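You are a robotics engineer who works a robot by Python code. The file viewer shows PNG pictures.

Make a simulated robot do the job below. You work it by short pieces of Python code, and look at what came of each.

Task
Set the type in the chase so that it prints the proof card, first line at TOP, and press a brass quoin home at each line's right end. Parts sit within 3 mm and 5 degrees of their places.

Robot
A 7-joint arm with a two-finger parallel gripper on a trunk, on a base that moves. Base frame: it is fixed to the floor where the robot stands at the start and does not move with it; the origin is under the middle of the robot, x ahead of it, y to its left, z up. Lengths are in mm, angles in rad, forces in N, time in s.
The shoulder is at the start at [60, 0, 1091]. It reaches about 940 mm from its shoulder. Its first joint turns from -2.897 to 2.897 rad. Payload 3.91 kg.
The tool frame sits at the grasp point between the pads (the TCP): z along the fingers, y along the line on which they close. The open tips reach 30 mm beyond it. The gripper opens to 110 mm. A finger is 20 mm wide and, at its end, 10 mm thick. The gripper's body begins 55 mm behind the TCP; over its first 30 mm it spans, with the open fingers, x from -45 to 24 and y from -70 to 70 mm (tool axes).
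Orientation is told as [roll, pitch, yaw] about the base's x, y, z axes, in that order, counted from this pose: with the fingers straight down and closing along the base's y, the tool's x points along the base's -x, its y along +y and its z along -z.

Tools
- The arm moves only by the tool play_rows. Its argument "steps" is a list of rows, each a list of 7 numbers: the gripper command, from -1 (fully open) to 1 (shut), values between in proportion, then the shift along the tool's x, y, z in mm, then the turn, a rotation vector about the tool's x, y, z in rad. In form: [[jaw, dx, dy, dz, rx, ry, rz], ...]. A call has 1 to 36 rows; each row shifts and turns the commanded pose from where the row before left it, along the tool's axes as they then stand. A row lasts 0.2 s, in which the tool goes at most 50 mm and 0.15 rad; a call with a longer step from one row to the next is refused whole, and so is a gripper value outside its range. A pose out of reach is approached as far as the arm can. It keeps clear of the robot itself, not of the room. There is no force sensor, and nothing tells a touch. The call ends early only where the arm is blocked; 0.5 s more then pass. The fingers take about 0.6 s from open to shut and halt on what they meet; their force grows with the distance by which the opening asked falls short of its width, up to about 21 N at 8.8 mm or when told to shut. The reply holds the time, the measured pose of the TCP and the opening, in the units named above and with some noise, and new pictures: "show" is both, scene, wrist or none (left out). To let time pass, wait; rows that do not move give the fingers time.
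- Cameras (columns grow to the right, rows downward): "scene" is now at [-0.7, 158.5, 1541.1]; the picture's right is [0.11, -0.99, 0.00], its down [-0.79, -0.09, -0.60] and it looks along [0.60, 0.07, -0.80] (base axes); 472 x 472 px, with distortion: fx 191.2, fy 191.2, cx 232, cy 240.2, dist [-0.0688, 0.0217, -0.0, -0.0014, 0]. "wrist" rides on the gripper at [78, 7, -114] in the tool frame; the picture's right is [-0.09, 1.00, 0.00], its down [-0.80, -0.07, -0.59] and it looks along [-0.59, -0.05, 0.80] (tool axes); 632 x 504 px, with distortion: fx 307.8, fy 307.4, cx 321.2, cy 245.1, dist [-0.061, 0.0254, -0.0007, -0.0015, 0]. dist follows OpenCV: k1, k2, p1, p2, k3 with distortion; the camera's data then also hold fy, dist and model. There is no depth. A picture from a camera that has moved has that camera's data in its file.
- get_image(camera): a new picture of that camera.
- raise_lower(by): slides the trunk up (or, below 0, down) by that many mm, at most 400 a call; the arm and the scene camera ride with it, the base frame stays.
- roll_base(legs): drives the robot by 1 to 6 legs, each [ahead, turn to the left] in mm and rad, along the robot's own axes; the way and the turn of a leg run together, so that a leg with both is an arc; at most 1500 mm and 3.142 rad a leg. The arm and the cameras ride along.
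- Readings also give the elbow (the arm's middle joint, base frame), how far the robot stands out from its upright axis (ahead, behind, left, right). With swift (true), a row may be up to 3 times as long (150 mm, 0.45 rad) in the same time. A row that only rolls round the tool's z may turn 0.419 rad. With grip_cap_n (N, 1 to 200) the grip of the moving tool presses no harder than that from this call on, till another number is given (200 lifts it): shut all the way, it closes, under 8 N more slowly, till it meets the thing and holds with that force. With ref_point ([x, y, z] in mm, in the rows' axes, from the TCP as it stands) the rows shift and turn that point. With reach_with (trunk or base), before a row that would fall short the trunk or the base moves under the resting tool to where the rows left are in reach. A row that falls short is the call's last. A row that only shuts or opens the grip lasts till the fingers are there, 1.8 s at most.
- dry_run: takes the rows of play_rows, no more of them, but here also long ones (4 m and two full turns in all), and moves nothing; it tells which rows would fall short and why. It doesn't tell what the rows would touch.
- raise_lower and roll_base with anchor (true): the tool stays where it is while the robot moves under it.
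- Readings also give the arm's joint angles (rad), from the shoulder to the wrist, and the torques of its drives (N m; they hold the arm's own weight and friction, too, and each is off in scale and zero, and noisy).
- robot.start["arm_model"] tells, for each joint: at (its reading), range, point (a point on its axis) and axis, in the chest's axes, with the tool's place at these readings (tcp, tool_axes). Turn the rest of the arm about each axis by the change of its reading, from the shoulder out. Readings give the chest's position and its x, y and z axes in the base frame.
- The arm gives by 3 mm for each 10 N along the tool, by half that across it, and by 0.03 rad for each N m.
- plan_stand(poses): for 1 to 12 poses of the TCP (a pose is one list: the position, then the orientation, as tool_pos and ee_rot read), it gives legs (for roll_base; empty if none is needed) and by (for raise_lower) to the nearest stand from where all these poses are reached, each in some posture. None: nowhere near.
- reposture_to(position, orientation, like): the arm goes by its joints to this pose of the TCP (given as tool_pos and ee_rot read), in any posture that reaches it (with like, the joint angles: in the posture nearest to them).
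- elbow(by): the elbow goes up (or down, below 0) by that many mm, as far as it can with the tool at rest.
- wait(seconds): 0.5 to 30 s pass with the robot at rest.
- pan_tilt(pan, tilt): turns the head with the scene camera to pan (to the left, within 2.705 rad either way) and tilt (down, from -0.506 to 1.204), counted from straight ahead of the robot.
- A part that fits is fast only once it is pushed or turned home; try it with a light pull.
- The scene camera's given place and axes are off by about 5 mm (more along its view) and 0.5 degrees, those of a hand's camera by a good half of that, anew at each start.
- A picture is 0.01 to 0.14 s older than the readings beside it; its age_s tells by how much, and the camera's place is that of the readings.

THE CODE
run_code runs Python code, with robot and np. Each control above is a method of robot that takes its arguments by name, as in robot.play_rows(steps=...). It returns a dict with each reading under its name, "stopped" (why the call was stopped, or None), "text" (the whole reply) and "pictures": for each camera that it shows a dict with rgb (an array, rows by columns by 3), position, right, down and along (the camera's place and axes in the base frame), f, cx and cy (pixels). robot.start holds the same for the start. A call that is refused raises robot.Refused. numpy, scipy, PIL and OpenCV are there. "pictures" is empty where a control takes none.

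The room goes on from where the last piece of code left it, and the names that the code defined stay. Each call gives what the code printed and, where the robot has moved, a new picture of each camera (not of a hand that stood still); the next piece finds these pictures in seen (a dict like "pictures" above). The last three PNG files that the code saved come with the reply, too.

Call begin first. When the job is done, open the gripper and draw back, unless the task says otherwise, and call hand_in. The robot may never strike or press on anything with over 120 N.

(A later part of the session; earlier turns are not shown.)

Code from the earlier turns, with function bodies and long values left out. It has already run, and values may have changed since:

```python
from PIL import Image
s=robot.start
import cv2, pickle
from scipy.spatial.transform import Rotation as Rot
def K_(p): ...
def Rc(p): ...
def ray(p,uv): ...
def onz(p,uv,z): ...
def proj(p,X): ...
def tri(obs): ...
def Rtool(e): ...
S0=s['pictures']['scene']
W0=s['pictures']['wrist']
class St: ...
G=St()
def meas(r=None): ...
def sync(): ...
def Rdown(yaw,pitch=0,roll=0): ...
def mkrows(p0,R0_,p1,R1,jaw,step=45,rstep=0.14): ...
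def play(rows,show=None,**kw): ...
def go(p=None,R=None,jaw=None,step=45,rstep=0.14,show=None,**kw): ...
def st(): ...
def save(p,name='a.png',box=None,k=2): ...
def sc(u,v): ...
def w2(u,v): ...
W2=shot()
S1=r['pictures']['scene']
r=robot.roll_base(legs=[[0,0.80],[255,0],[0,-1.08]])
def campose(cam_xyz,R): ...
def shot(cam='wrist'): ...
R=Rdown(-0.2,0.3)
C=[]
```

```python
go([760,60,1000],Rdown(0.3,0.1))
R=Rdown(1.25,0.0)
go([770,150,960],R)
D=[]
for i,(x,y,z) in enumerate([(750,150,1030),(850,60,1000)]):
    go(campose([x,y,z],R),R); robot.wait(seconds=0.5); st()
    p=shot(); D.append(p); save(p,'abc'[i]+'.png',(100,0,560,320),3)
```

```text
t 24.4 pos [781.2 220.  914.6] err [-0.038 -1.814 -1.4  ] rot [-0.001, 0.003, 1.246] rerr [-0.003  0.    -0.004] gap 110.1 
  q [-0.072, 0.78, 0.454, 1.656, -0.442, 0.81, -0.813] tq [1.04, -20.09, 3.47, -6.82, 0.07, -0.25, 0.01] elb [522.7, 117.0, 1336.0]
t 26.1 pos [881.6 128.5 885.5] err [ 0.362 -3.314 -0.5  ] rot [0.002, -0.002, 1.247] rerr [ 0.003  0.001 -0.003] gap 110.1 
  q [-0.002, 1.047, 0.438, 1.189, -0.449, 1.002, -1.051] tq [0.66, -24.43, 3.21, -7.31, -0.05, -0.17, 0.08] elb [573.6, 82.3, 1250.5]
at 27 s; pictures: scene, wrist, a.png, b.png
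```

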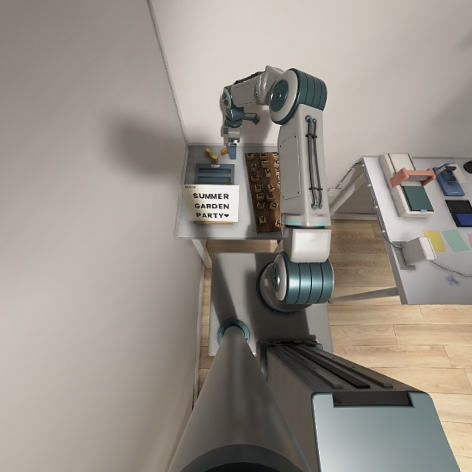

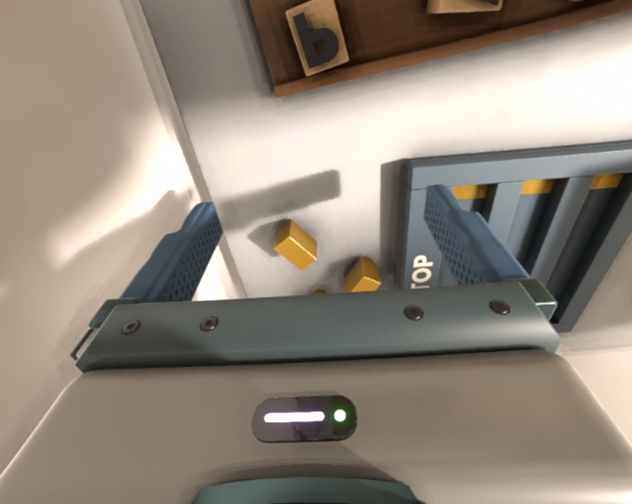

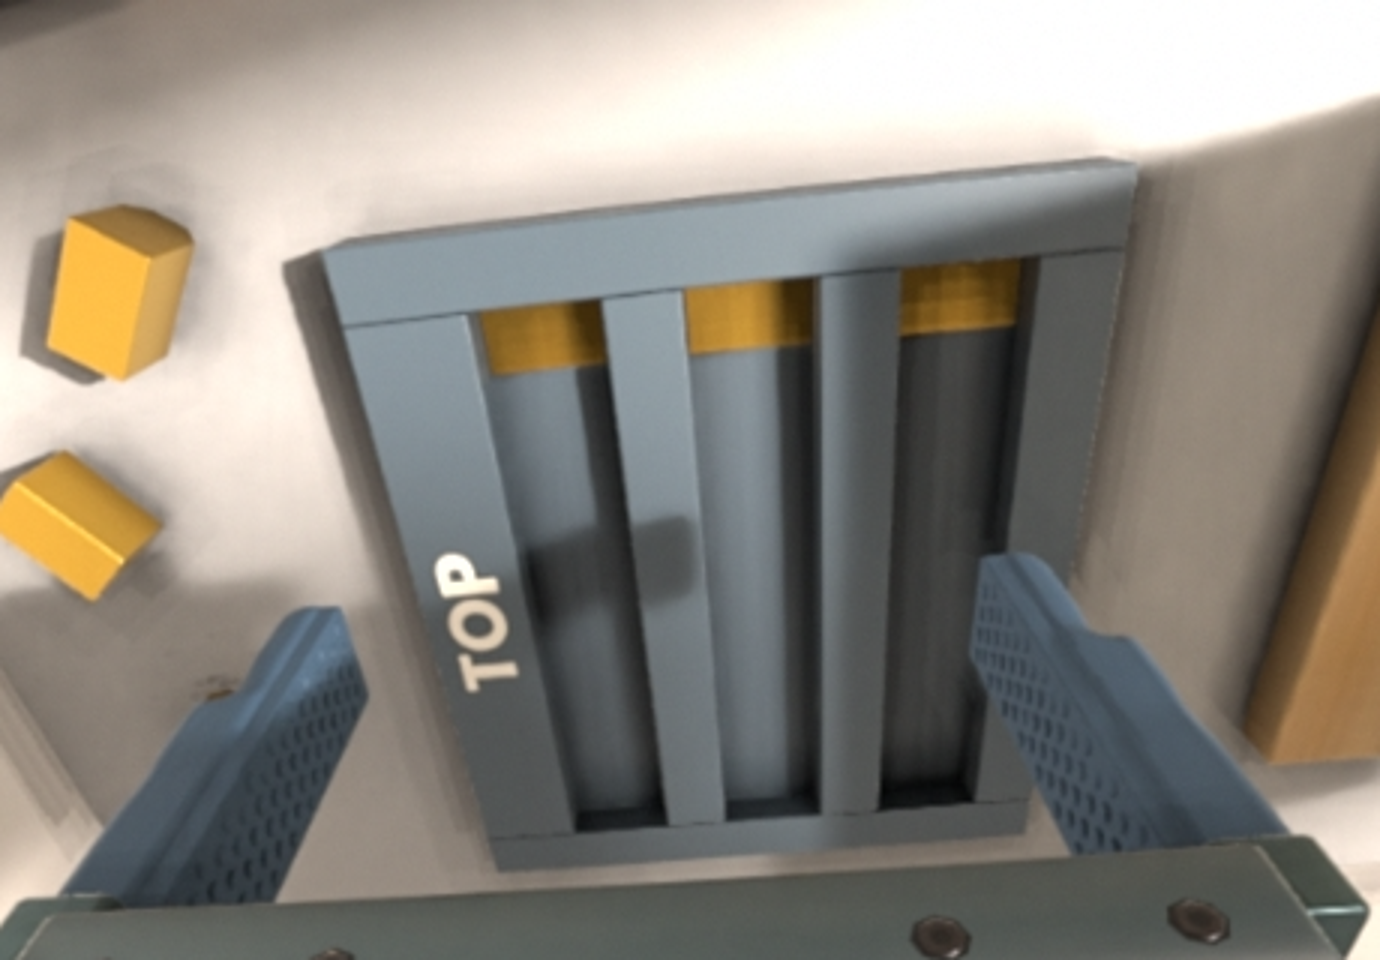

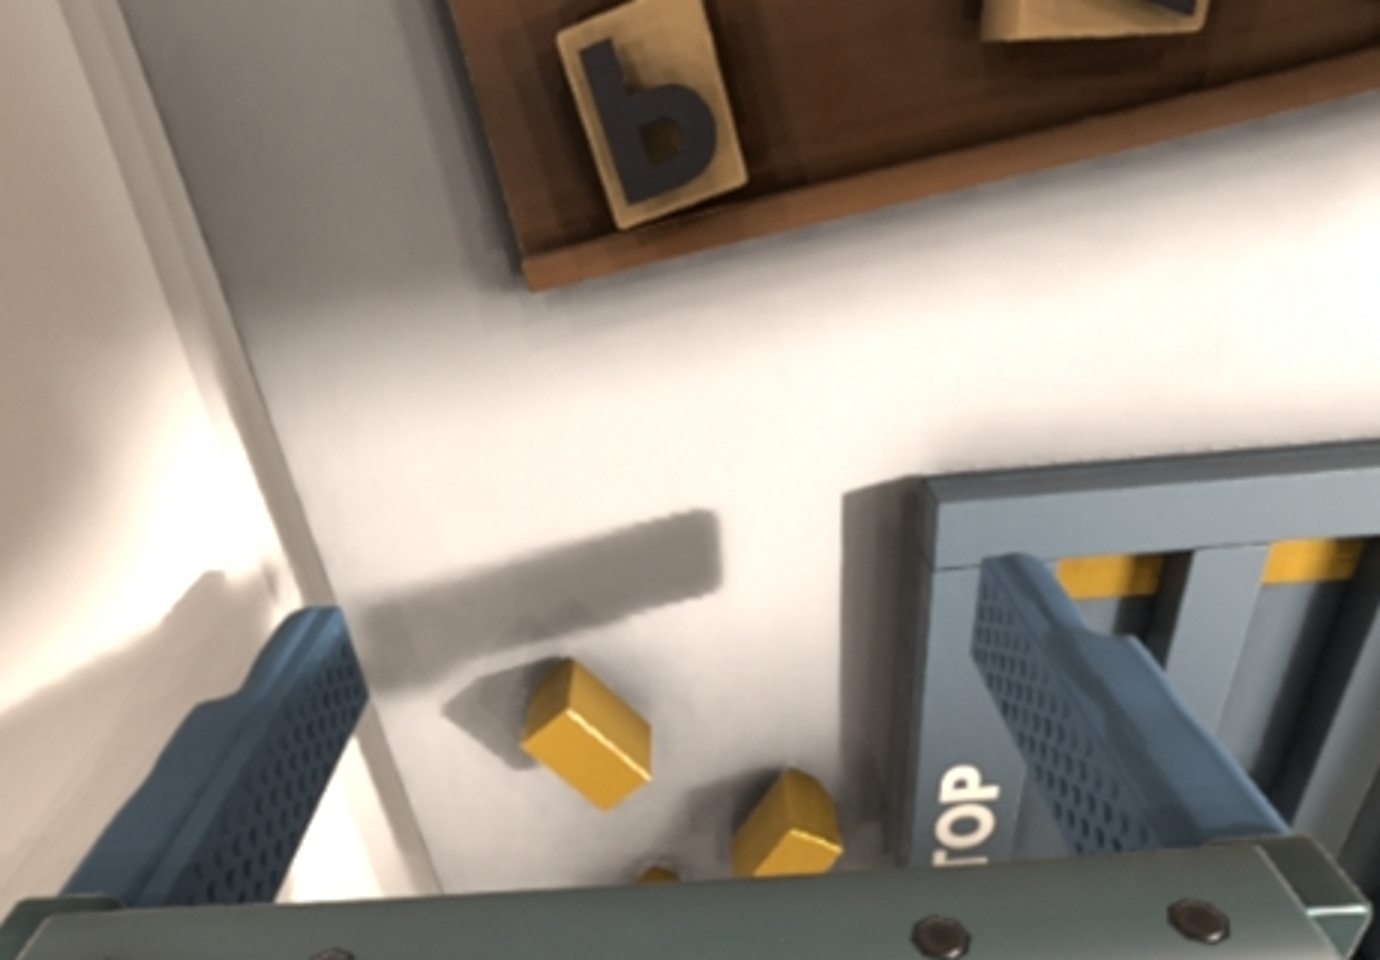

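```python
print('far edge',onz(D[1],[(100+125/3,10/3),(100+320/3,560/3),(100+440/3,890/3)],797))
go([820,100,960])
go([680,20,960],Rdown(0.6,0))
ps=[];qs=[]
for i in range(8):
    r=robot.wait(seconds=0.5); ps.append(r['tool_pos']+r['ee_rot']); qs.append(r['joint angles'])
print(np.array(ps)-[680,20,960,0,0,0.6]); print(np.std(qs,0))
cs=[]
for i in range(6):
    p=shot(); cs.append(np.r_[p['position'],p['right'],p['along']])
with np.printoptions(precision=4): print(np.array(cs))
# nominal mount from start
Rt=Rtool(s['ee_rot']); print(Rt.T@(W0['position']-np.array(s['tool_pos'])), Rt.T@Rc(W0))
```

```text
far edge [[933.484  11.665 797.   ]
 [965.17  113.409 797.   ]
 [998.714 221.643 797.   ]]
[[ 1.4   -0.4    0.1    0.002 -0.001 -0.003]
 [ 1.4   -0.3    0.1    0.002 -0.001 -0.003]
 [ 1.4   -0.4    0.1    0.002 -0.001 -0.003]
 [ 1.4   -0.4    0.1    0.002 -0.001 -0.003]
 [ 1.4   -0.4    0.1    0.002 -0.001 -0.003]
 [ 1.4   -0.4    0.1    0.002 -0.001 -0.003]
 [ 1.4   -0.4    0.1    0.002 -0.001 -0.003]
 [ 1.4   -0.4    0.1    0.002 -0.001 -0.003]]
[0.    0.    0.    0.    0.    0.001 0.   ]
[[ 611.3     -20.8    1074.6      -0.4868    0.8735    0.0023    0.5204    0.292    -0.8025]
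 [ 611.3     -20.8    1074.6      -0.4868    0.8735    0.0023    0.5204    0.292    -0.8025]
 [ 611.3     -20.8    1074.6      -0.4868    0.8735    0.0023    0.5204    0.292    -0.8025]
 [ 611.3     -20.8    1074.6      -0.4868    0.8735    0.0023    0.5204    0.292    -0.8025]
 [ 611.3     -20.8    1074.6      -0.4868    0.8735    0.0023    0.5204    0.292    -0.8025]
 [ 611.3     -20.8    1074.6      -0.4868    0.8735    0.0023    0.5204    0.292    -0.8025]]
[  78.299    6.758 -114.472] [[-0.086 -0.801 -0.592]
 [ 0.996 -0.069 -0.051]
 [ 0.001 -0.594  0.804]]
at 33 s; pictures: scene, wrist
```

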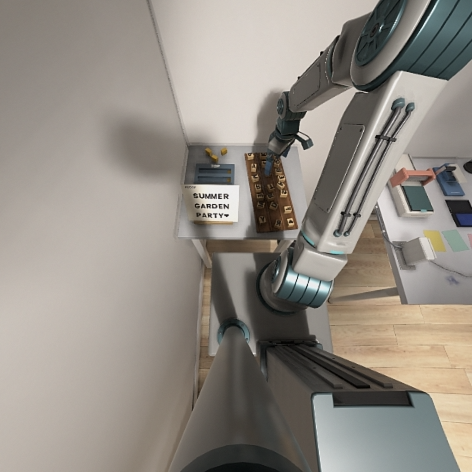

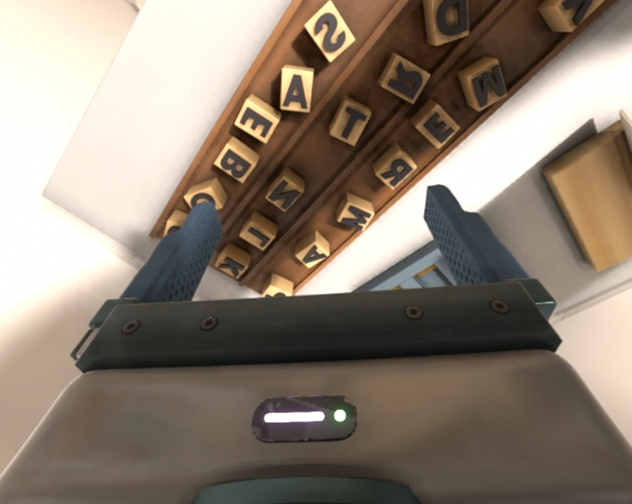

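```python
def shot(cam='wrist',w=0.5):
    if w: G.last=robot.wait(seconds=w)
    r=robot.get_image(camera=cam); p=r['pictures'][cam]
    p['tp'],p['tR']=meas(); p['q']=np.array(G.last['joint angles'])
    p['cp']=G.p.copy();p['cR']=G.R.copy()
    G.pics.append(p); return p
CAL=[]
for (x,y,z,yaw,pit) in [(700,30,890,0.6,0),(690,50,890,1.4,0),(660,50,900,2.2,0),(690,50,930,1.3,0.3),(720,10,890,-0.2,0),(690,-20,890,-1.0,0),(670,-30,890,-1.8,0),(640,-10,900,-2.6,0),(670,-30,930,-1.6,0.3),(620,30,890,-0.2,0),(540,50,900,-0.2,0.1),(810,-10,900,-0.2,0.1),(800,-40,900,-1.0,0.0),(800,20,900,0.8,0.0)]:
    go([x,y,z],Rdown(yaw,pit)); p=shot(); CAL.append(p); st()
im=np.vstack([np.hstack([c['rgb'][:300] for c in CAL[i:i+3]]) for i in (0,3,6,9)]); save(im,k=1)
```

```text
t 34.7 pos [700.6  28.8 888.9] err [ 0.6 -1.2 -1.1] rot [0.002, -0.001, 0.597] rerr [ 0.002  0.    -0.003] gap 110.1 
  q [0.216, 0.679, 0.278, 1.909, -0.305, 0.595, -0.628] tq [0.82, -18.99, 2.06, -5.64, 0.03, -0.15, 0.02] elb [472.2, 45.1, 1361.8]
t 36.7 pos [689.9  49.5 890. ] err [-0.1 -0.5  0. ] rot [0.0, 0.0, 1.397] rerr [ 0.     0.    -0.003] gap 110.1 
  q [0.332, 0.691, 0.466, 1.958, -0.52, 0.614, -1.208] tq [0.68, -17.91, 2.95, -5.7, 0.07, -0.17, 0.1] elb [460.7, 23.5, 1362.9]
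t 38.7 pos [659.   48.5 898.8] err [-1.  -1.5 -1.2] rot [-0.001, 0.001, 2.198] rerr [-0.    -0.001 -0.002] gap 110.1 
  q [0.534, 0.684, 0.688, 2.063, -0.726, 0.648, -1.838] tq [0.79, -15.82, 3.92, -5.35, 0.08, -0.15, 0.07] elb [433.5, -11.2, 1367.7]
t 41.1 pos [690.2  48.5 929.3] err [ 0.2 -1.5 -0.7] rot [-0.005, 0.295, 1.296] rerr [ 0.004 -0.006 -0.003] gap 110.1 
  q [0.103, 0.602, 0.337, 1.944, -0.698, 0.803, -0.866] tq [0.92, -17.56, 2.01, -5.9, -0.13, 0.08, -0.01] elb [465.9, 83.0, 1385.1]
t 44.2 pos [720.4   9.3 890.3] err [ 0.4 -0.7  0.3] rot [0.0, -0.007, -0.198] rerr [-0.001 -0.007  0.002] gap 110.1 
  q [0.138, 0.705, 0.15, 1.819, -0.164, 0.623, 0.019] tq [0.71, -19.72, 1.33, -6.06, 0.03, -0.09, -0.01] elb [486.3, 57.5, 1355.9]
t 46.2 pos [689.8 -20.5 889.4] err [-0.2 -0.5 -0.6] rot [0.001, -0.004, -0.997] rerr [-0.003 -0.003  0.003] gap 110.1 
  q [0.058, 0.668, -0.054, 1.885, 0.058, 0.583, 0.56] tq [0.85, -18.67, 0.14, -6.19, 0.04, -0.18, 0.0] elb [484.1, 73.5, 1364.7]
t 48.4 pos [670.8 -30.6 890.7] err [ 0.8 -0.6  0.7] rot [0.001, 0.003, -1.802] rerr [ 0.003 -0.002 -0.002] gap 110.1 
  q [-0.045, 0.66, -0.229, 1.932, 0.264, 0.576, 1.154] tq [0.71, -18.29, -0.91, -5.66, 0.06, -0.19, -0.03] elb [488.0, 93.7, 1369.7]
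t 50.4 pos [641.2  -9.8 900.3] err [1.2 0.2 0.3] rot [0.0, 0.0, -2.6] rerr [0. 0. 0.] gap 110.1 
  q [-0.239, 0.614, -0.442, 2.058, 0.476, 0.569, 1.772] tq [0.92, -16.49, -1.72, -5.52, 0.05, -0.18, 0.02] elb [482.0, 135.7, 1381.4]
t 53.0 pos [671.1 -30.3 930.4] err [ 1.1 -0.3  0.4] rot [0.002, 0.303, -1.6] rerr [ 0.003 -0.002 -0.001] gap 110.1 
  q [0.199, 0.634, -0.065, 1.831, 0.4, 0.873, 0.77] tq [0.69, -18.76, 0.08, -6.06, 0.25, 0.1, 0.04] elb [461.2, 45.1, 1374.8]
t 56.1 pos [621.5  31.2 890.4] err [1.5 1.2 0.4] rot [0.003, -0.002, -0.203] rerr [ 0.003 -0.003 -0.003] gap 110.1 
  q [0.136, 0.541, 0.096, 2.169, -0.108, 0.435, -0.04] tq [0.82, -15.81, 0.84, -4.97, 0.13, -0.07, 0.09] elb [444.6, 71.5, 1396.7]
t 57.4 pos [540.2  51.7 900.6] err [0.2 1.7 0.6] rot [0.004, 0.099, -0.201] rerr [ 0.004 -0.002 -0.001] gap 110.1 
  q [0.147, 0.429, 0.087, 2.37, -0.11, 0.443, -0.049] tq [0.68, -12.83, 0.73, -4.51, 0.1, 0.0, 0.01] elb [410.2, 90.1, 1419.5]
t 59.7 pos [810.  -10.5 900.3] err [ 0.  -0.5  0.3] rot [0.004, 0.097, -0.201] rerr [ 0.003 -0.004 -0.001] gap 110.1 
  q [0.073, 0.918, 0.112, 1.33, -0.112, 0.997, -0.023] tq [0.95, -23.85, 1.43, -7.12, 0.04, -0.11, 0.04] elb [539.1, 54.5, 1293.7]
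t 61.8 pos [800.2 -39.8 899.9] err [ 0.2  0.2 -0.1] rot [0.002, 0.004, -0.997] rerr [0.004 0.    0.003] gap 110.1 
  q [0.017, 0.867, -0.072, 1.429, 0.079, 0.848, 0.593] tq [0.81, -22.68, -0.04, -7.49, 0.07, -0.11, -0.02] elb [530.9, 67.6, 1307.9]
t 65.2 pos [800.2  19.2 900.6] err [ 0.2 -0.8  0.6] rot [0.003, 0.0, 0.8] rerr [0.002 0.002 0.   ] gap 110.1 
  q [0.188, 0.857, 0.342, 1.508, -0.347, 0.838, -0.81] tq [0.81, -22.04, 2.59, -6.89, 0.11, -0.15, 0.08] elb [516.6, 36.7, 1311.2]
at 65 s; pictures: scene, wrist, a.png
```

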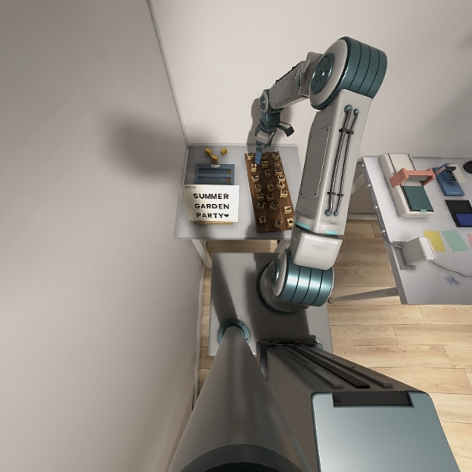

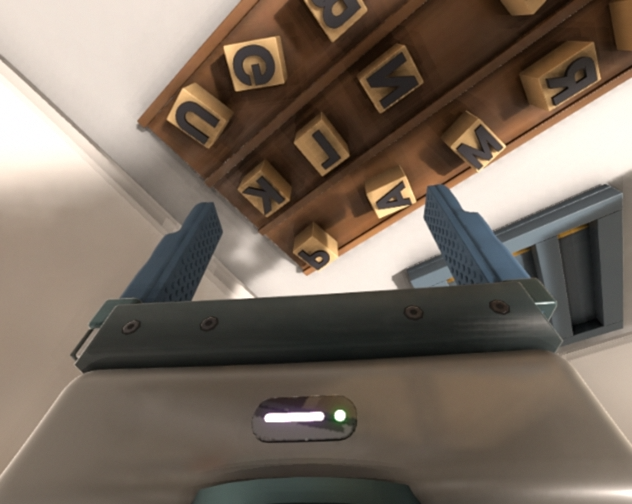

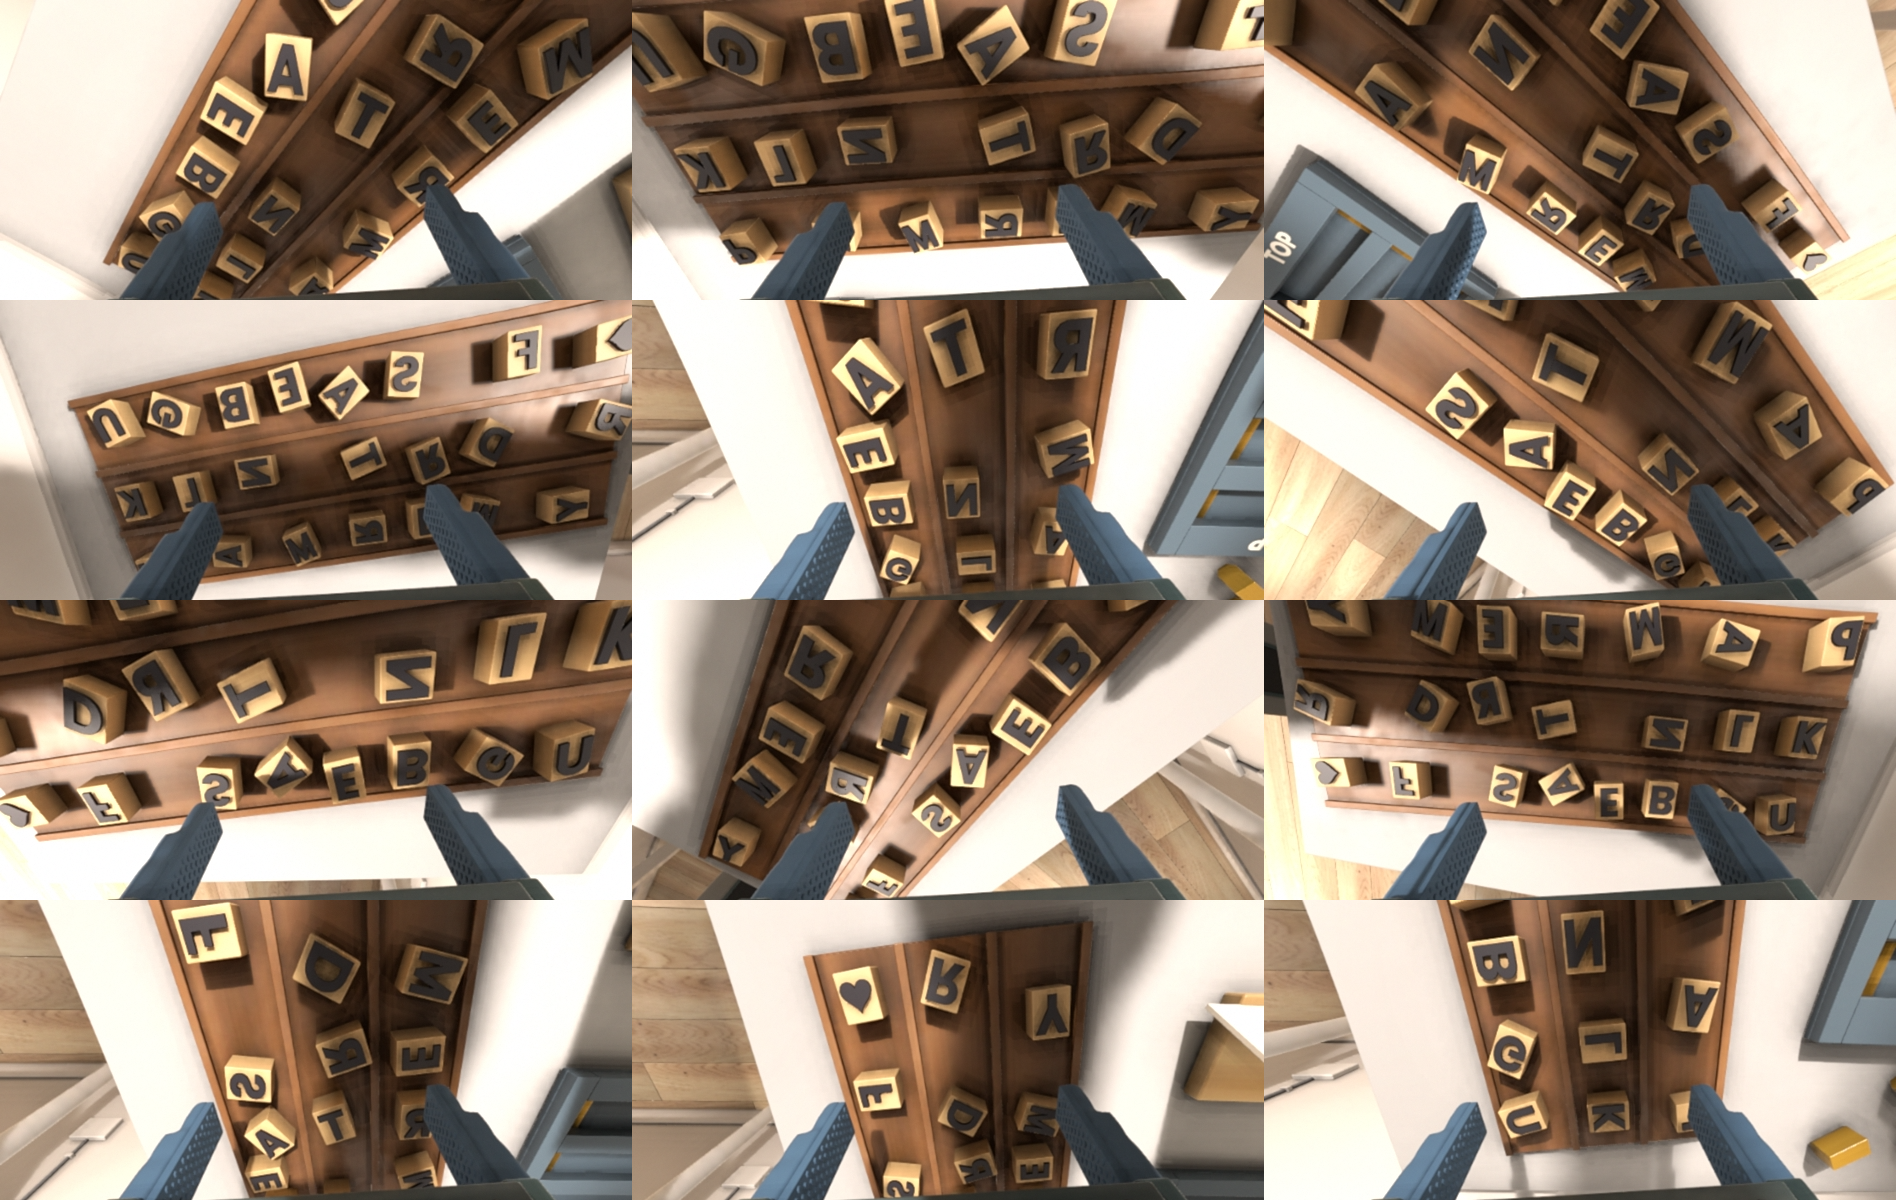

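```python
from scipy import ndimage as ndi
from scipy.optimize import least_squares
def c3(u,v): return (100+(u+.5)/3-.5,(v+.5)/3-.5)
init={'H':(0,462,205),'R1':(0,685,178),'Y':(0,962,262),'F':(0,488,485),'D':(0,728,550),'M1':(0,950,565),
'S':(1,467,305),'R2':(1,728,208),'E1':(1,927,218),'A1':(1,520,500),'T':(1,700,430),'R3':(1,940,428),
'E2':(2,412,110),'B':(2,463,298),'G':(2,483,520),'U':(2,508,697),'N':(2,672,258),'L':(2,722,490),'K':(2,735,692),'M2':(2,957,112),'A2':(2,950,398),'P':(2,975,690)}
B={k:onz(C[i],c3(u,v),835)[0] for k,(i,u,v) in init.items()}
def ortho(p,c,z,w,h,res=0.25,yaw=0,ret=False):
    # image up = direction yaw (base), image right = to the right of it
    up=np.array([np.cos(yaw),np.sin(yaw)]);rt=np.array([np.sin(yaw),-np.cos(yaw)])
    nx=int(round(w/res));ny=int(round(h/res))
    a=(np.arange(nx)-(nx-1)/2)*res;b=-(np.arange(ny)-(ny-1)/2)*res
    A,Bb=np.meshgrid(a,b)
    XY=np.array(c[:2])+A[...,None]*rt+Bb[...,None]*up
    uv=proj(p,np.c_[XY.reshape(-1,2),np.full(nx*ny,z)]).reshape(ny,nx,2).astype(np.float32)
    o=cv2.remap(p['rgb'],uv[...,0],uv[...,1],cv2.INTER_CUBIC)
    return (o,XY,uv) if ret else o
MASK=np.zeros((504,632),np.uint8)
cv2.fillPoly(MASK,[np.array([(0,504),(0,298),(113,295),(160,233),(175,228),(192,200),(216,198),(227,232),(197,297),(455,285),(421,220),(424,182),(447,181),(468,208),(483,210),(532,277),(632,277),(632,504)])],1)
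def glyph(p,X):
    o,XY,uv=ortho(p,X,X[2],36,36,0.25,0,True)
    f=o.astype(float)+1
    r=(f[...,0]-f[...,2])/(f[...,0]+f[...,2])
    m=(r<0.13)&(f.mean(2)<150)
    m=ndi.binary_opening(m,iterations=2)
    lab,n=ndi.label(m)
    if n==0: return None
    best=None
    for i in range(1,n+1):
        mm=lab==i;a=mm.sum()/16
        if a<70 or a>330: continue
        c=XY[mm].mean(0)
        if np.linalg.norm(c-X[:2])>7: continue
        if mm[0].any() or mm[-1].any() or mm[:,0].any() or mm[:,-1].any(): continue
        u=uv[mm]
        if u.min()<3 or u[:,0].max()>628 or u[:,1].max()>320: continue
        if MASK[u[:,1].astype(int),u[:,0].astype(int)].any(): continue
        best=(c,a,o,mm)
    return best
views=C+CAL+[D[1]]
obs=[]
for vi,p in enumerate(views):
    for k,X in B.items():
        if (X-p['position'])@p['along']<30: continue
        uv=proj(p,X)[0]
        if not(0<uv[0]<632 and 0<uv[1]<300): continue
        g=glyph(p,X)
        if g: obs.append((vi,k,proj(p,[*g[0],X[2]])[0],g[1]))
print(len(obs))
for k in B:
    oo=[o for o in obs if o[1]==k]
    if len(oo)>1:
        X,e=tri([(views[o[0]],o[2]) for o in oo]); print(k,len(oo),X,np.round(e,1),[int(o[3]) for o in oo])
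```

```text
140
H 2 [473.183  12.12  829.587] [1.6 1.9] [143, 145]
R1 3 [482.558  59.34  832.643] [3.  2.6 1.3] [183, 202, 180]
Y 5 [517.71  116.582 834.771] [2.1 5.2 6.3 5.4 4.7] [89, 103, 77, 87, 99]
F 4 [530.799  -1.556 831.174] [0.3 1.8 2.3 2.9] [101, 90, 136, 110]
D 7 [563.644  50.216 834.608] [0.7 6.9 6.7 3.9 5.5 1.1 3.2] [117, 192, 166, 203, 161, 174, 152]
M1 3 [581.894  99.048 840.014] [6.8 3.1 3.2] [240, 221, 193]
S 8 [610.227 -12.278 838.372] [2.2 3.9 4.9 7.9 4.8 3.7 5.1 3.5] [100, 135, 137, 146, 161, 157, 135, 134]
R2 10 [609.639  48.507 835.828] [1.5 3.4 4.8 5.2 4.5 6.2 6.3 6.4 1.9 3.2] [126, 155, 199, 182, 169, 143, 207, 153, 169, 162]
E1 8 [622.862  87.903 837.223] [0.8 5.3 5.5 4.2 4.5 6.9 2.1 3. ] [95, 114, 139, 131, 143, 124, 112, 101]
A1 10 [653.595 -14.84  839.627] [2.4 3.4 5.4 5.2 6.4 2.3 3.9 2.  6.  5.2] [125, 153, 151, 140, 136, 158, 155, 144, 119, 133]
T 8 [650.273  28.663 839.521] [3.9 6.  4.6 3.3 4.1 2.4 5.4 5.4] [98, 93, 90, 97, 104, 113, 70, 80]
R3 8 [666.803  81.316 840.68 ] [ 0.9  2.2  4.2  5.5  3.2  8.3  7.3 14.5] [156, 178, 189, 136, 198, 202, 174, 204]
E2 4 [686.955 -35.25  831.509] [0.9 2.7 0.6 3.5] [112, 151, 144, 164]
B 9 [727.157 -36.013 833.861] [1.2 3.9 5.2 7.8 6.8 2.2 5.5 5.5 4.8] [168, 202, 197, 217, 185, 195, 199, 220, 223]
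G 8 [774.931 -48.594 834.681] [2.9 9.9 6.8 2.1 4.5 3.2 4.1 4.4] [133, 189, 139, 137, 146, 152, 157, 161]
U 6 [820.042 -59.556 834.827] [2.4 7.8 6.8 1.9 3.3 3.6] [126, 164, 147, 145, 150, 154]
N 11 [732.942  10.614 833.668] [0.7 4.  5.  5.7 6.3 1.8 5.1 6.8 5.9 5.7 5.5] [129, 156, 184, 201, 151, 168, 177, 161, 178, 208, 190]
L 5 [783.713   9.681 835.19 ] [4.  5.1 4.9 5.5 3. ] [71, 91, 75, 82, 77]
K 4 [829.547  -2.21  841.818] [2.  1.3 1.3 1.1] [129, 145, 160, 152]
M2 7 [722.998  78.765 832.887] [4.3 3.3 1.7 4.2 3.9 9.2 2.8] [210, 204, 211, 158, 230, 237, 214]
A2 5 [780.906  62.957 830.864] [1.9 2.8 7.2 2.3 5.4] [122, 160, 144, 141, 136]
P 5 [848.209  55.648 837.903] [4.1 1.9 7.8 3.5 4. ] [168, 201, 171, 170, 128]
at 65 s; pictures: none, as the robot has not moved
```

```python
# nominal mount
ms=[(p['tR'].T@(p['position']-p['tp']),p['tR'].T@Rc(p)) for p in CAL]
mt=np.mean([m[0] for m in ms],0); mR=Rot.from_matrix([m[1] for m in ms]).mean().as_matrix()
print(mt,np.std([m[0] for m in ms],0))
def toolof(p):
    Rt=Rc(p)@mR.T; return p['position']-Rt@mt,Rt
def corr(p,m=None,d=None):
    m=G.m if m is None else m
    tp,Rt=toolof(p)
    if d is not None:
        tp=tp+d[:3];Rt=Rot.from_rotvec(d[3:]).as_matrix()@Rt
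    R=Rt@Rot.from_rotvec(m[3:6]).as_matrix()@mR
    q=dict(p);q['position']=tp+Rt@(mt+m[:3]);q['right'],q['down'],q['along']=R.T
    q['TP'],q['TR']=tp,Rt
    return q
keys=list(B)
def ba(obs,views,pern=True,sp=0.5,sr=0.002):
    nv=len(views)
    def res(x):
        m=x[:6];z=x[6];P=x[7:7+2*len(keys)].reshape(-1,2);dd=x[7+2*len(keys):].reshape(-1,6)
        out=[]
        for vi in range(nv):
            oo=[o for o in obs if o[0]==vi]
            if not oo: continue
            q=corr(views[vi],m,dd[vi] if pern else None)
            X=np.array([[*P[keys.index(o[1])],z] for o in oo])
            out.append(((proj(q,X)-np.array([o[2] for o in oo]))/0.7).ravel())
        out.append((dd/[sp,sp,sp,sr,sr,sr]).ravel()); out.append(m/[3,3,3,.006,.006,.006])
        return np.concatenate(out)
    x0=np.r_[np.zeros(6),835,np.array([B[k][:2] for k in keys]).ravel(),np.zeros(6*nv)]
    so=least_squares(res,x0,loss='soft_l1',x_scale='jac')
    cov=np.linalg.pinv(so.jac.T@so.jac)
    return so,np.sqrt(np.diag(cov))
so,sd=ba(obs,views)
x=so.x;print(x[:7],sd[:7]);print('rms px',np.sqrt(np.mean((so.fun[:2*len(obs)]*.7)**2)), np.median(abs(so.fun[:2*len(obs)]*.7)))
G.m=x[:6].copy()
for i,k in enumerate(keys): B[k]=np.r_[x[7+2*i:9+2*i],x[6]]
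DD=x[7+2*len(keys):].reshape(-1,6)
for p,d in zip(views,DD):
    tp,Rt=toolof(p); print(d[:3],d[3:]*1000,' meas-cmd',tp-p['cp'],Rot.from_matrix(Rt@p['cR'].T).as_rotvec()*1000)
```

```text
[  78.428    6.261 -113.592] [1.061 1.096 0.98 ]
[  2.84    1.669  -0.183   0.002   0.005   0.001 830.458] [0.508 0.403 1.23  0.002 0.002 0.002 1.222]
rms px 0.4239180458653994 0.15899652618529103
[-0.274 -0.11   0.355] [-0.126  0.521  0.831]  meas-cmd [ 1.689 -0.314 -1.488] [ 1.964 -1.95  -2.337]
[ 0.247 -0.22  -0.133] [-0.41  -0.435  1.334]  meas-cmd [-0.111 -0.308 -0.559] [ 3.472 -0.685 -4.709]
[ 0.139 -0.13  -0.014] [-0.404 -0.283 -0.052]  meas-cmd [-1.243  0.37  -0.385] [ 0.911 -1.645 -1.772]
[ 0.496 -1.459 -0.348] [-0.767 -1.106  0.013]  meas-cmd [-2.18   0.487 -0.565] [ 4.215  0.565 -3.043]
[-1.054  0.58   0.936] [ 0.339  0.642 -0.481]  meas-cmd [ 0.322 -1.907 -1.475] [-0.641  1.768 -2.923]
[ 0.554 -0.076 -0.286] [-0.025 -0.486  0.47 ]  meas-cmd [-2.061 -0.962 -0.013] [-0.021 -0.473 -1.161]
[-0.646 -0.195 -0.18 ] [ 0.259  1.511 -0.441]  meas-cmd [-0.493 -0.213  0.001] [ 1.971 -6.915 -2.665]
[0.409 0.225 0.38 ] [ 0.041 -0.207  0.13 ]  meas-cmd [-0.647 -0.997 -0.918] [-1.511 -7.114  1.201]
[-0.144  0.192 -0.895] [-0.04   0.975 -0.348]  meas-cmd [-0.005 -0.864  1.178] [-3.876 -5.341  4.074]
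[-0.016 -0.41   0.074] [-0.4   -0.081  0.312]  meas-cmd [ 0.422 -0.437 -0.488] [ 2.3   -0.998 -2.352]
[ 0.578  0.351 -0.285] [-0.127 -1.15  -0.339]  meas-cmd [-1.021 -1.56   0.332] [ 1.295  0.98  -2.244]
[-0.222 -0.064  0.391] [ 0.362 -0.143 -0.588]  meas-cmd [ 0.515 -0.888 -0.057] [ 3.542 -2.191 -0.192]
[-0.488 -1.145  0.642] [-0.628  0.327  0.437]  meas-cmd [ 0.92   1.484 -0.298] [ 3.101 -2.133 -1.994]
[ 0.381  0.925 -0.287] [ 0.501 -0.065 -0.324]  meas-cmd [-0.618  0.035  0.617] [ 3.505 -2.154 -0.032]
[0.075 0.666 0.524] [ 0.459 -0.005 -0.469]  meas-cmd [-0.681 -1.265 -0.701] [ 3.351 -1.835 -1.308]
[-0.251 -0.216 -0.536] [-0.375  0.197 -0.825]  meas-cmd [-0.469  0.018  1.353] [ 4.537 -1.565  2.125]
[-0.137  0.399 -0.026] [0.29  0.026 0.152]  meas-cmd [-0.393 -0.735  0.533] [-1.18   0.227  0.001]
[0. 0. 0.] [0. 0. 0.]  meas-cmd [ 0.605 -1.866 -0.985] [ 1.792  0.756 -3.544]
at 65 s; pictures: none, as the robot has not moved
```

```python
AM=s['arm_model']
def fk(q,r=None):
    r=r or G.last
    R=np.eye(3);t=np.zeros(3)
    for i in range(7):
        a=np.array(AM['axis'][i]);a=a/np.linalg.norm(a);pt=np.array(AM['point'][i])
        Ri=Rot.from_rotvec(a*(q[i]-AM['at'][i])).as_matrix()
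        t=t+R@(pt-Ri@pt);R=R@Ri
    p=R@np.array(AM['tcp'])+t; Rt=R@np.array(AM['tool_axes']).T
    Cx=np.array(r['chest axes']); Cx=Cx.T if Cx[0,1]>0 else Cx
    return np.array(r['chest position'])+Cx@p, Cx@Rt
print(G.last['chest position'],G.last['chest axes'],G.last['robot x, y, heading'])
so,sd=ba(obs,views,sp=0.8,sr=0.0015); x=so.x; print(x[:7],sd[:7]); DD=x[7+2*len(keys):].reshape(-1,6)
T=[]
for p,d in list(zip(views,DD))[3:-1]:
    tp,Rt=toolof(p); tt=tp+d[:3]; RR=Rot.from_rotvec(d[3:]).as_matrix()@Rt
    f,fR=fk(p['q'])
    rv=lambda A:Rot.from_matrix(A@RR.T).as_rotvec()*1000
    T.append(np.r_[p['cp']-tt,p['tp']-tt,tp-tt,f-tt,rv(p['cR']),rv(p['tR']),rv(Rt),rv(fR)])
T=np.array(T)
with np.printoptions(precision=1,linewidth=220):
    print(T)
with np.printoptions(precision=2,linewidth=220):
    print(T.mean(0));print(T.std(0))
```

```text
[177.5, 182.2, 1090.8] [[0.9587, -0.2845, -0.0001], [0.2845, 0.9587, -0.0001], [0.0001, 0.0, 1.0]] [175.2, 181.1, -0.286]
[  2.907   1.618  -0.071   0.002   0.005   0.001 830.401] [0.56  0.441 1.543 0.002 0.002 0.003 1.581]
[[  1.6   1.    1.    2.2  -0.2  -0.1  -0.6   1.5   0.4   0.2 309.5   0.3  -3.9  -0.1   3.   -1.7   0.2   0.    0.3   0.5  -0.    0.5  -0.6 577. ]
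 [  0.8   1.3   0.5   0.7   0.8   0.5   1.1  -0.6  -1.   -8.4 300.3   0.3   0.5  -2.    3.3   0.5  -2.    0.3  -0.1  -0.3   0.4   1.3  -0.2 575.6]
 [  1.5   1.    0.4   0.5  -0.5  -0.8  -0.6   0.1   0.4  -3.8 283.8   0.8   0.    0.6   0.9  -0.2  -0.8  -1.1  -0.    0.1  -0.2   0.6  -0.7 575.9]
 [  1.2   0.4   0.2   1.4  -1.1  -0.5   0.8   0.2   0.2  -9.5 299.8   0.3  -2.2   6.3   2.9   1.3   0.3   0.4  -0.2  -0.6   0.3   0.5   1.6 579.6]
 [  0.2   0.7   0.5   0.6   0.    0.8  -0.4  -0.3  -0.5   7.3 323.5   0.7   1.5   7.1  -1.3   0.2   0.3   0.7   0.    0.   -0.1   1.1   0.7 577.6]
 [  0.2   0.7  -0.1  -0.    0.2  -0.7   0.1  -0.2   1.   28.7 311.9   0.9   3.9   4.9  -3.9   1.1   1.9  -0.9   0.   -0.5   0.2   0.3  -1.1 575.8]
 [ -0.4   0.9   0.3   0.4   0.3   1.   -0.    0.5  -0.1  37.3 303.5   0.6  -2.2   1.    2.2   0.5  -0.6   0.2   0.1   0.   -0.1   0.4  -2.3 576.9]
 [  0.4   1.1   0.1   1.6   1.3   0.4  -0.7  -0.4   0.4  30.9 283.6  -0.   -1.2  -0.6   2.3  -1.2  -0.6   2.3   0.1   0.4   0.   -0.3  -0.4 578.7]
 [ -0.3   0.9  -0.4   0.8   0.6  -0.    0.2   0.   -0.5  36.3 302.8  -0.   -3.7   2.3   0.7  -0.8   0.3   0.1  -0.2   0.1   0.5   0.7   3.2 575.9]
 [ -0.4  -0.3  -0.6   1.1   0.9  -0.2   0.6   1.2  -0.9  12.3 264.7   0.3  -2.9   2.1   1.7  -0.4  -0.5  -1.3   0.2  -0.1  -0.3   0.7   0.1 574.4]
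 [  0.2  -1.   -0.2   0.4   0.7   0.4  -0.4  -0.9   0.4  13.7 217.    0.   -3.7   2.1   0.3   0.    0.4  -1.1  -0.2  -0.    0.3  -0.1  -1.6 573.1]
 [  0.6   0.5  -0.1   0.6  -0.    0.2  -0.1  -0.8  -0.8   3.6 375.9  -0.4  -3.5   1.8   1.5  -0.2  -1.9   0.1  -0.1  -0.    0.2   0.1  -1.8 577.8]
 [  0.7   0.2  -0.7   0.9   0.4  -0.8   0.3   0.2   0.7  21.5 375.1  -0.8  -4.5   1.5  -1.6  -0.    2.    1.4   0.1  -0.    0.5  -0.2  -0.5 577.8]
 [  0.5   0.2  -0.5   0.7  -0.6   0.1   0.2  -0.5   0.  -10.9 365.2  -0.6   1.1  -0.2  -0.1   3.2   2.   -0.1  -0.    0.1  -0.1   2.1   1.3 576.8]]
[  0.49   0.56   0.03   0.85   0.21   0.03   0.03   0.    -0.    11.37 308.33   0.18  -1.47   1.92   0.86   0.18   0.06   0.08   0.    -0.03   0.11   0.54  -0.16 576.62]
[ 0.62  0.59  0.47  0.55  0.63  0.56  0.52  0.67  0.6  16.55 41.54  0.49  2.43  2.5   1.98  1.16  1.23  0.95  0.14  0.28  0.25  0.61  1.42  1.64]
at 65 s; pictures: none, as the robot has not moved
```

```python
G.chest=(np.array(G.last['chest position']),np.array(G.last['chest axes']).T)
def fk(q,frames=False):
    R=np.eye(3);t=np.zeros(3);fr=[]
    cp,Cx=G.chest
    for i in range(7):
        a=np.array(AM['axis'][i]);a=a/np.linalg.norm(a);pt=np.array(AM['point'][i])
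        fr.append((cp+Cx@(R@pt+t),Cx@R@a))
        Ri=Rot.from_rotvec(a*(q[i]-AM['at'][i])).as_matrix()
        t=t+R@(pt-Ri@pt);R=R@Ri
    p=R@np.array(AM['tcp'])+t; Rt=R@np.array(AM['tool_axes']).T
    return (cp+Cx@p, Cx@Rt, fr) if frames else (cp+Cx@p, Cx@Rt)
T=[]
for p,d in list(zip(views,DD))[3:-1]:
    tp,Rt=toolof(p); tt=tp+d[:3]; RR=Rot.from_rotvec(d[3:]).as_matrix()@Rt
    f,fR=fk(p['q'])
    rv=lambda A:Rot.from_matrix(A@RR.T).as_rotvec()*1000
    T.append(np.r_[p['cp']-tt,p['tp']-tt,tp-tt,f-tt,rv(p['cR']),rv(p['tR']),rv(Rt),rv(fR)])
T=np.array(T)
with np.printoptions(precision=1,linewidth=220):
    print(T)
with np.printoptions(precision=2,linewidth=220):
    print(T.mean(0));print(T.std(0))
```

```text
[[ 1.6  1.   1.   2.2 -0.2 -0.1 -0.6  1.5  0.4  1.1 -0.1  0.2 -3.9 -0.1  3.  -1.7  0.2  0.   0.3  0.5 -0.   0.3 -0.5  0.1]
 [ 0.8  1.3  0.5  0.7  0.8  0.5  1.1 -0.6 -1.   1.  -1.3  0.1  0.5 -2.   3.3  0.5 -2.   0.3 -0.1 -0.3  0.4  1.1 -0.3 -1.4]
 [ 1.5  1.   0.4  0.5 -0.5 -0.8 -0.6  0.1  0.4  1.  -0.9  0.7  0.   0.6  0.9 -0.2 -0.8 -1.1 -0.   0.1 -0.2  0.3 -0.6 -1.1]
 [ 1.2  0.4  0.2  1.4 -1.1 -0.5  0.8  0.2  0.2  0.5 -1.   0.2 -2.2  6.3  2.9  1.3  0.3  0.4 -0.2 -0.6  0.3  0.9  1.6  2.7]
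 [ 0.2  0.7  0.5  0.6  0.   0.8 -0.4 -0.3 -0.5  0.4 -0.6  0.6  1.5  7.1 -1.3  0.2  0.3  0.7  0.   0.  -0.1  1.2  0.6  0.6]
 [ 0.2  0.7 -0.1 -0.   0.2 -0.7  0.1 -0.2  1.   0.5 -0.9  0.8  3.9  4.9 -3.9  1.1  1.9 -0.9  0.  -0.5  0.2 -0.1 -0.9 -1.1]
 [-0.4  0.9  0.3  0.4  0.3  1.  -0.   0.5 -0.1  0.7 -0.3  0.5 -2.2  1.   2.2  0.5 -0.6  0.2  0.1  0.  -0.1 -0.3 -2.1 -0.1]
 [ 0.4  1.1  0.1  1.6  1.3  0.4 -0.7 -0.4  0.4  0.3  0.1 -0.1 -1.2 -0.6  2.3 -1.2 -0.6  2.3  0.1  0.4  0.  -0.5 -0.   1.7]
 [-0.3  0.9 -0.4  0.8  0.6 -0.   0.2  0.  -0.5 -0.5 -0.4 -0.1 -3.7  2.3  0.7 -0.8  0.3  0.1 -0.2  0.1  0.5  1.5  3.  -1. ]
 [-0.4 -0.3 -0.6  1.1  0.9 -0.2  0.6  1.2 -0.9  0.1 -1.8  0.2 -2.9  2.1  1.7 -0.4 -0.5 -1.3  0.2 -0.1 -0.3  0.6  0.1 -2.6]
 [ 0.2 -1.  -0.2  0.4  0.7  0.4 -0.4 -0.9  0.4 -0.5 -2.  -0.  -3.7  2.1  0.3  0.   0.4 -1.1 -0.2 -0.   0.3 -0.6 -1.2 -3.9]
 [ 0.6  0.5 -0.1  0.6 -0.   0.2 -0.1 -0.8 -0.8  0.6 -0.4 -0.5 -3.5  1.8  1.5 -0.2 -1.9  0.1 -0.1 -0.   0.2 -0.5 -1.5  0.8]
 [ 0.7  0.2 -0.7  0.9  0.4 -0.8  0.3  0.2  0.7  0.6 -0.5 -0.9 -4.5  1.5 -1.6 -0.   2.   1.4  0.1 -0.   0.5 -0.4 -0.2  0.8]
 [ 0.5  0.2 -0.5  0.7 -0.6  0.1  0.2 -0.5  0.   0.7 -1.  -0.7  1.1 -0.2 -0.1  3.2  2.  -0.1 -0.   0.1 -0.1  2.3  0.9 -0.2]]
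[ 0.49  0.56  0.03  0.85  0.21  0.03  0.03  0.   -0.    0.48 -0.79  0.07 -1.47  1.92  0.86  0.18  0.06  0.08  0.   -0.03  0.11  0.43 -0.07 -0.33]
[0.62 0.59 0.47 0.55 0.63 0.56 0.52 0.67 0.6  0.47 0.59 0.5  2.43 2.5  1.98 1.16 1.23 0.95 0.14 0.28 0.25 0.84 1.27 1.64]
at 65 s; pictures: none, as the robot has not moved
```

```python
G.m=x[:6].copy()
for i,k in enumerate(keys): B[k]=np.r_[x[7+2*i:9+2*i],x[6]]
def toolcam(m=None):
    m=G.m if m is None else m
    R=Rot.from_rotvec(m[3:6]).as_matrix()@mR
    q=dict(W0);q['position']=mt+m[:3];q['right'],q['down'],q['along']=R.T;return q
def overlay(rgb,box,k,polys=[],pts=[],name='a.png'):
    im=np.array(Image.fromarray(rgb).crop(box).resize((int((box[2]-box[0])*k),int((box[3]-box[1])*k)),Image.BICUBIC))
    f=lambda uv:((np.array(uv)-box[:2]+.5)*k-.5)
    for P in polys: cv2.polylines(im,[np.round(f(P)*16).astype(np.int32)],True,(0,255,0),1,cv2.LINE_AA,4)
    for P in pts: cv2.circle(im,tuple(int(v) for v in np.round(f(P)*16)),32,(255,0,0),-1,cv2.LINE_AA,4)
    if name: Image.fromarray(im).save(name)
    return im
tc=toolcam()
def fingerpolys(g):
    out=[]
    for sg in(-1,1):
        out.append(proj(tc,[[10,sg*g/2,30],[-10,sg*g/2,30],[-10,sg*g/2,-30],[10,sg*g/2,-30]]))
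        out.append(proj(tc,[[10,sg*g/2,30],[10,sg*(g/2+10),30],[10,sg*(g/2+10),0],[10,sg*g/2,0]]))
    return out
med=np.median(np.array([c['rgb'] for c in CAL]),0).astype(np.uint8)
a=overlay(D[0]['rgb'],(140,170,240,300),7,fingerpolys(110),name=None);b=overlay(D[0]['rgb'],(400,170,500,300),7,fingerpolys(110),name=None)
save(np.hstack([a,b]),k=1)
```

```text
at 65 s; pictures: a.png
```

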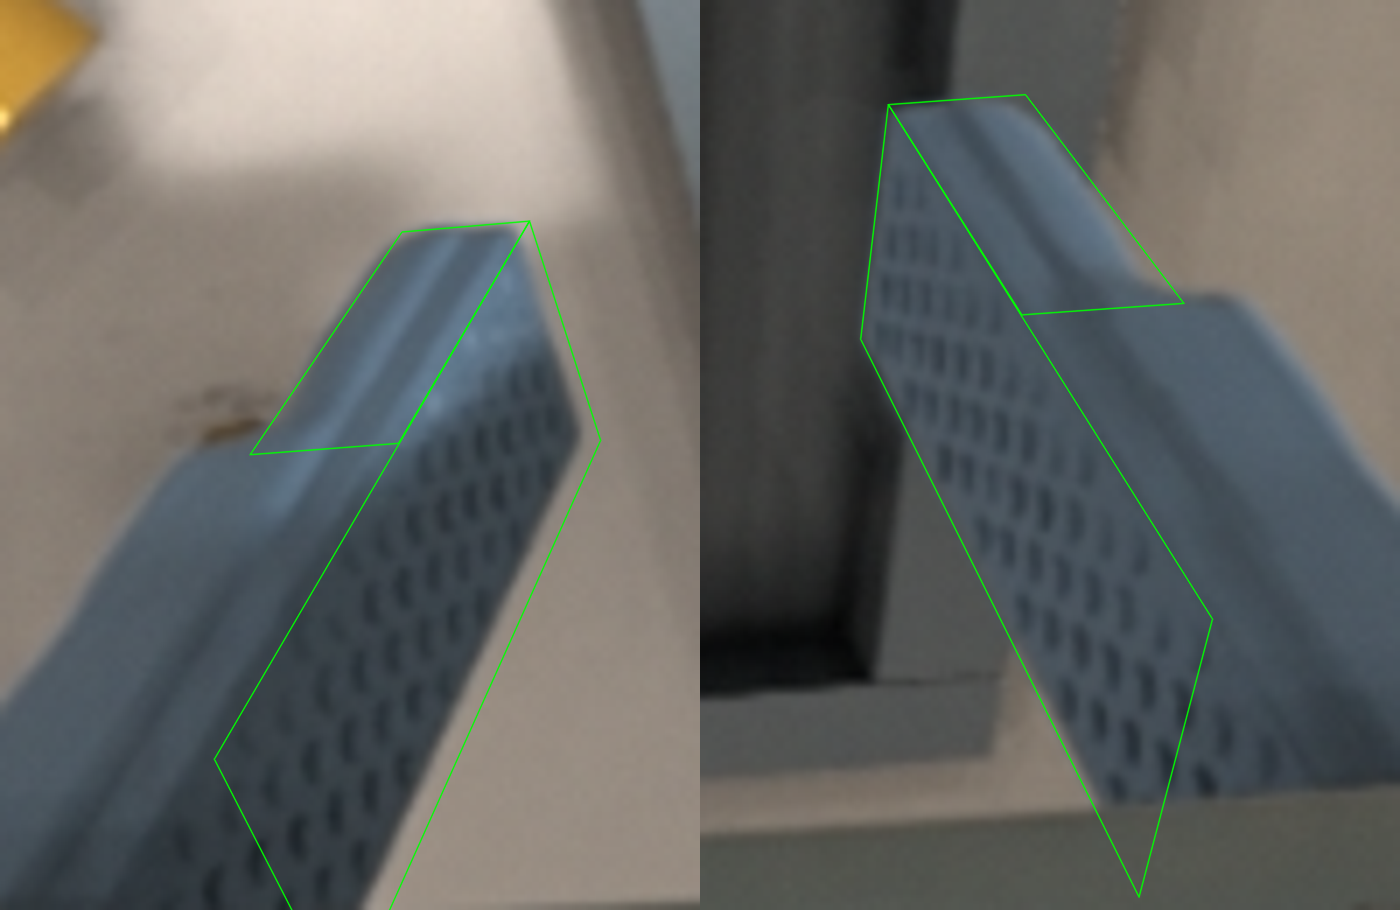

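```python
V=[corr(p,G.m,d) for p,d in zip(views,DD)]
def visible(p,X,rad=18):
    if (X-p['position'])@p['along']<30: return False
    uv=proj(p,[X+[a,b,0] for a in(-rad,0,rad) for b in(-rad,0,rad)])
    if uv.min()<0 or uv[:,0].max()>631 or uv[:,1].max()>400: return False
    return not MASK[uv[:,1].astype(int),uv[:,0].astype(int)].any()
def stack(k,z,yaw=0,sz=50,res=0.25):
    oo=[ortho(p,B[k],z,sz,sz,res,yaw).astype(float) for p in V if visible(p,B[k],13)]
    oo=[o/o[60:-60,60:-60].mean()*90 for o in oo]
    return np.clip(np.mean(oo,0),0,255).astype(np.uint8)
rows=[np.hstack([stack(k,z) for z in (825,826.5,828,829.5,831,832.5,834)]) for k in ('S','A1','T','N','B')]
save(np.vstack(rows),k=1)
```

```text
at 65 s; pictures: a.png
```

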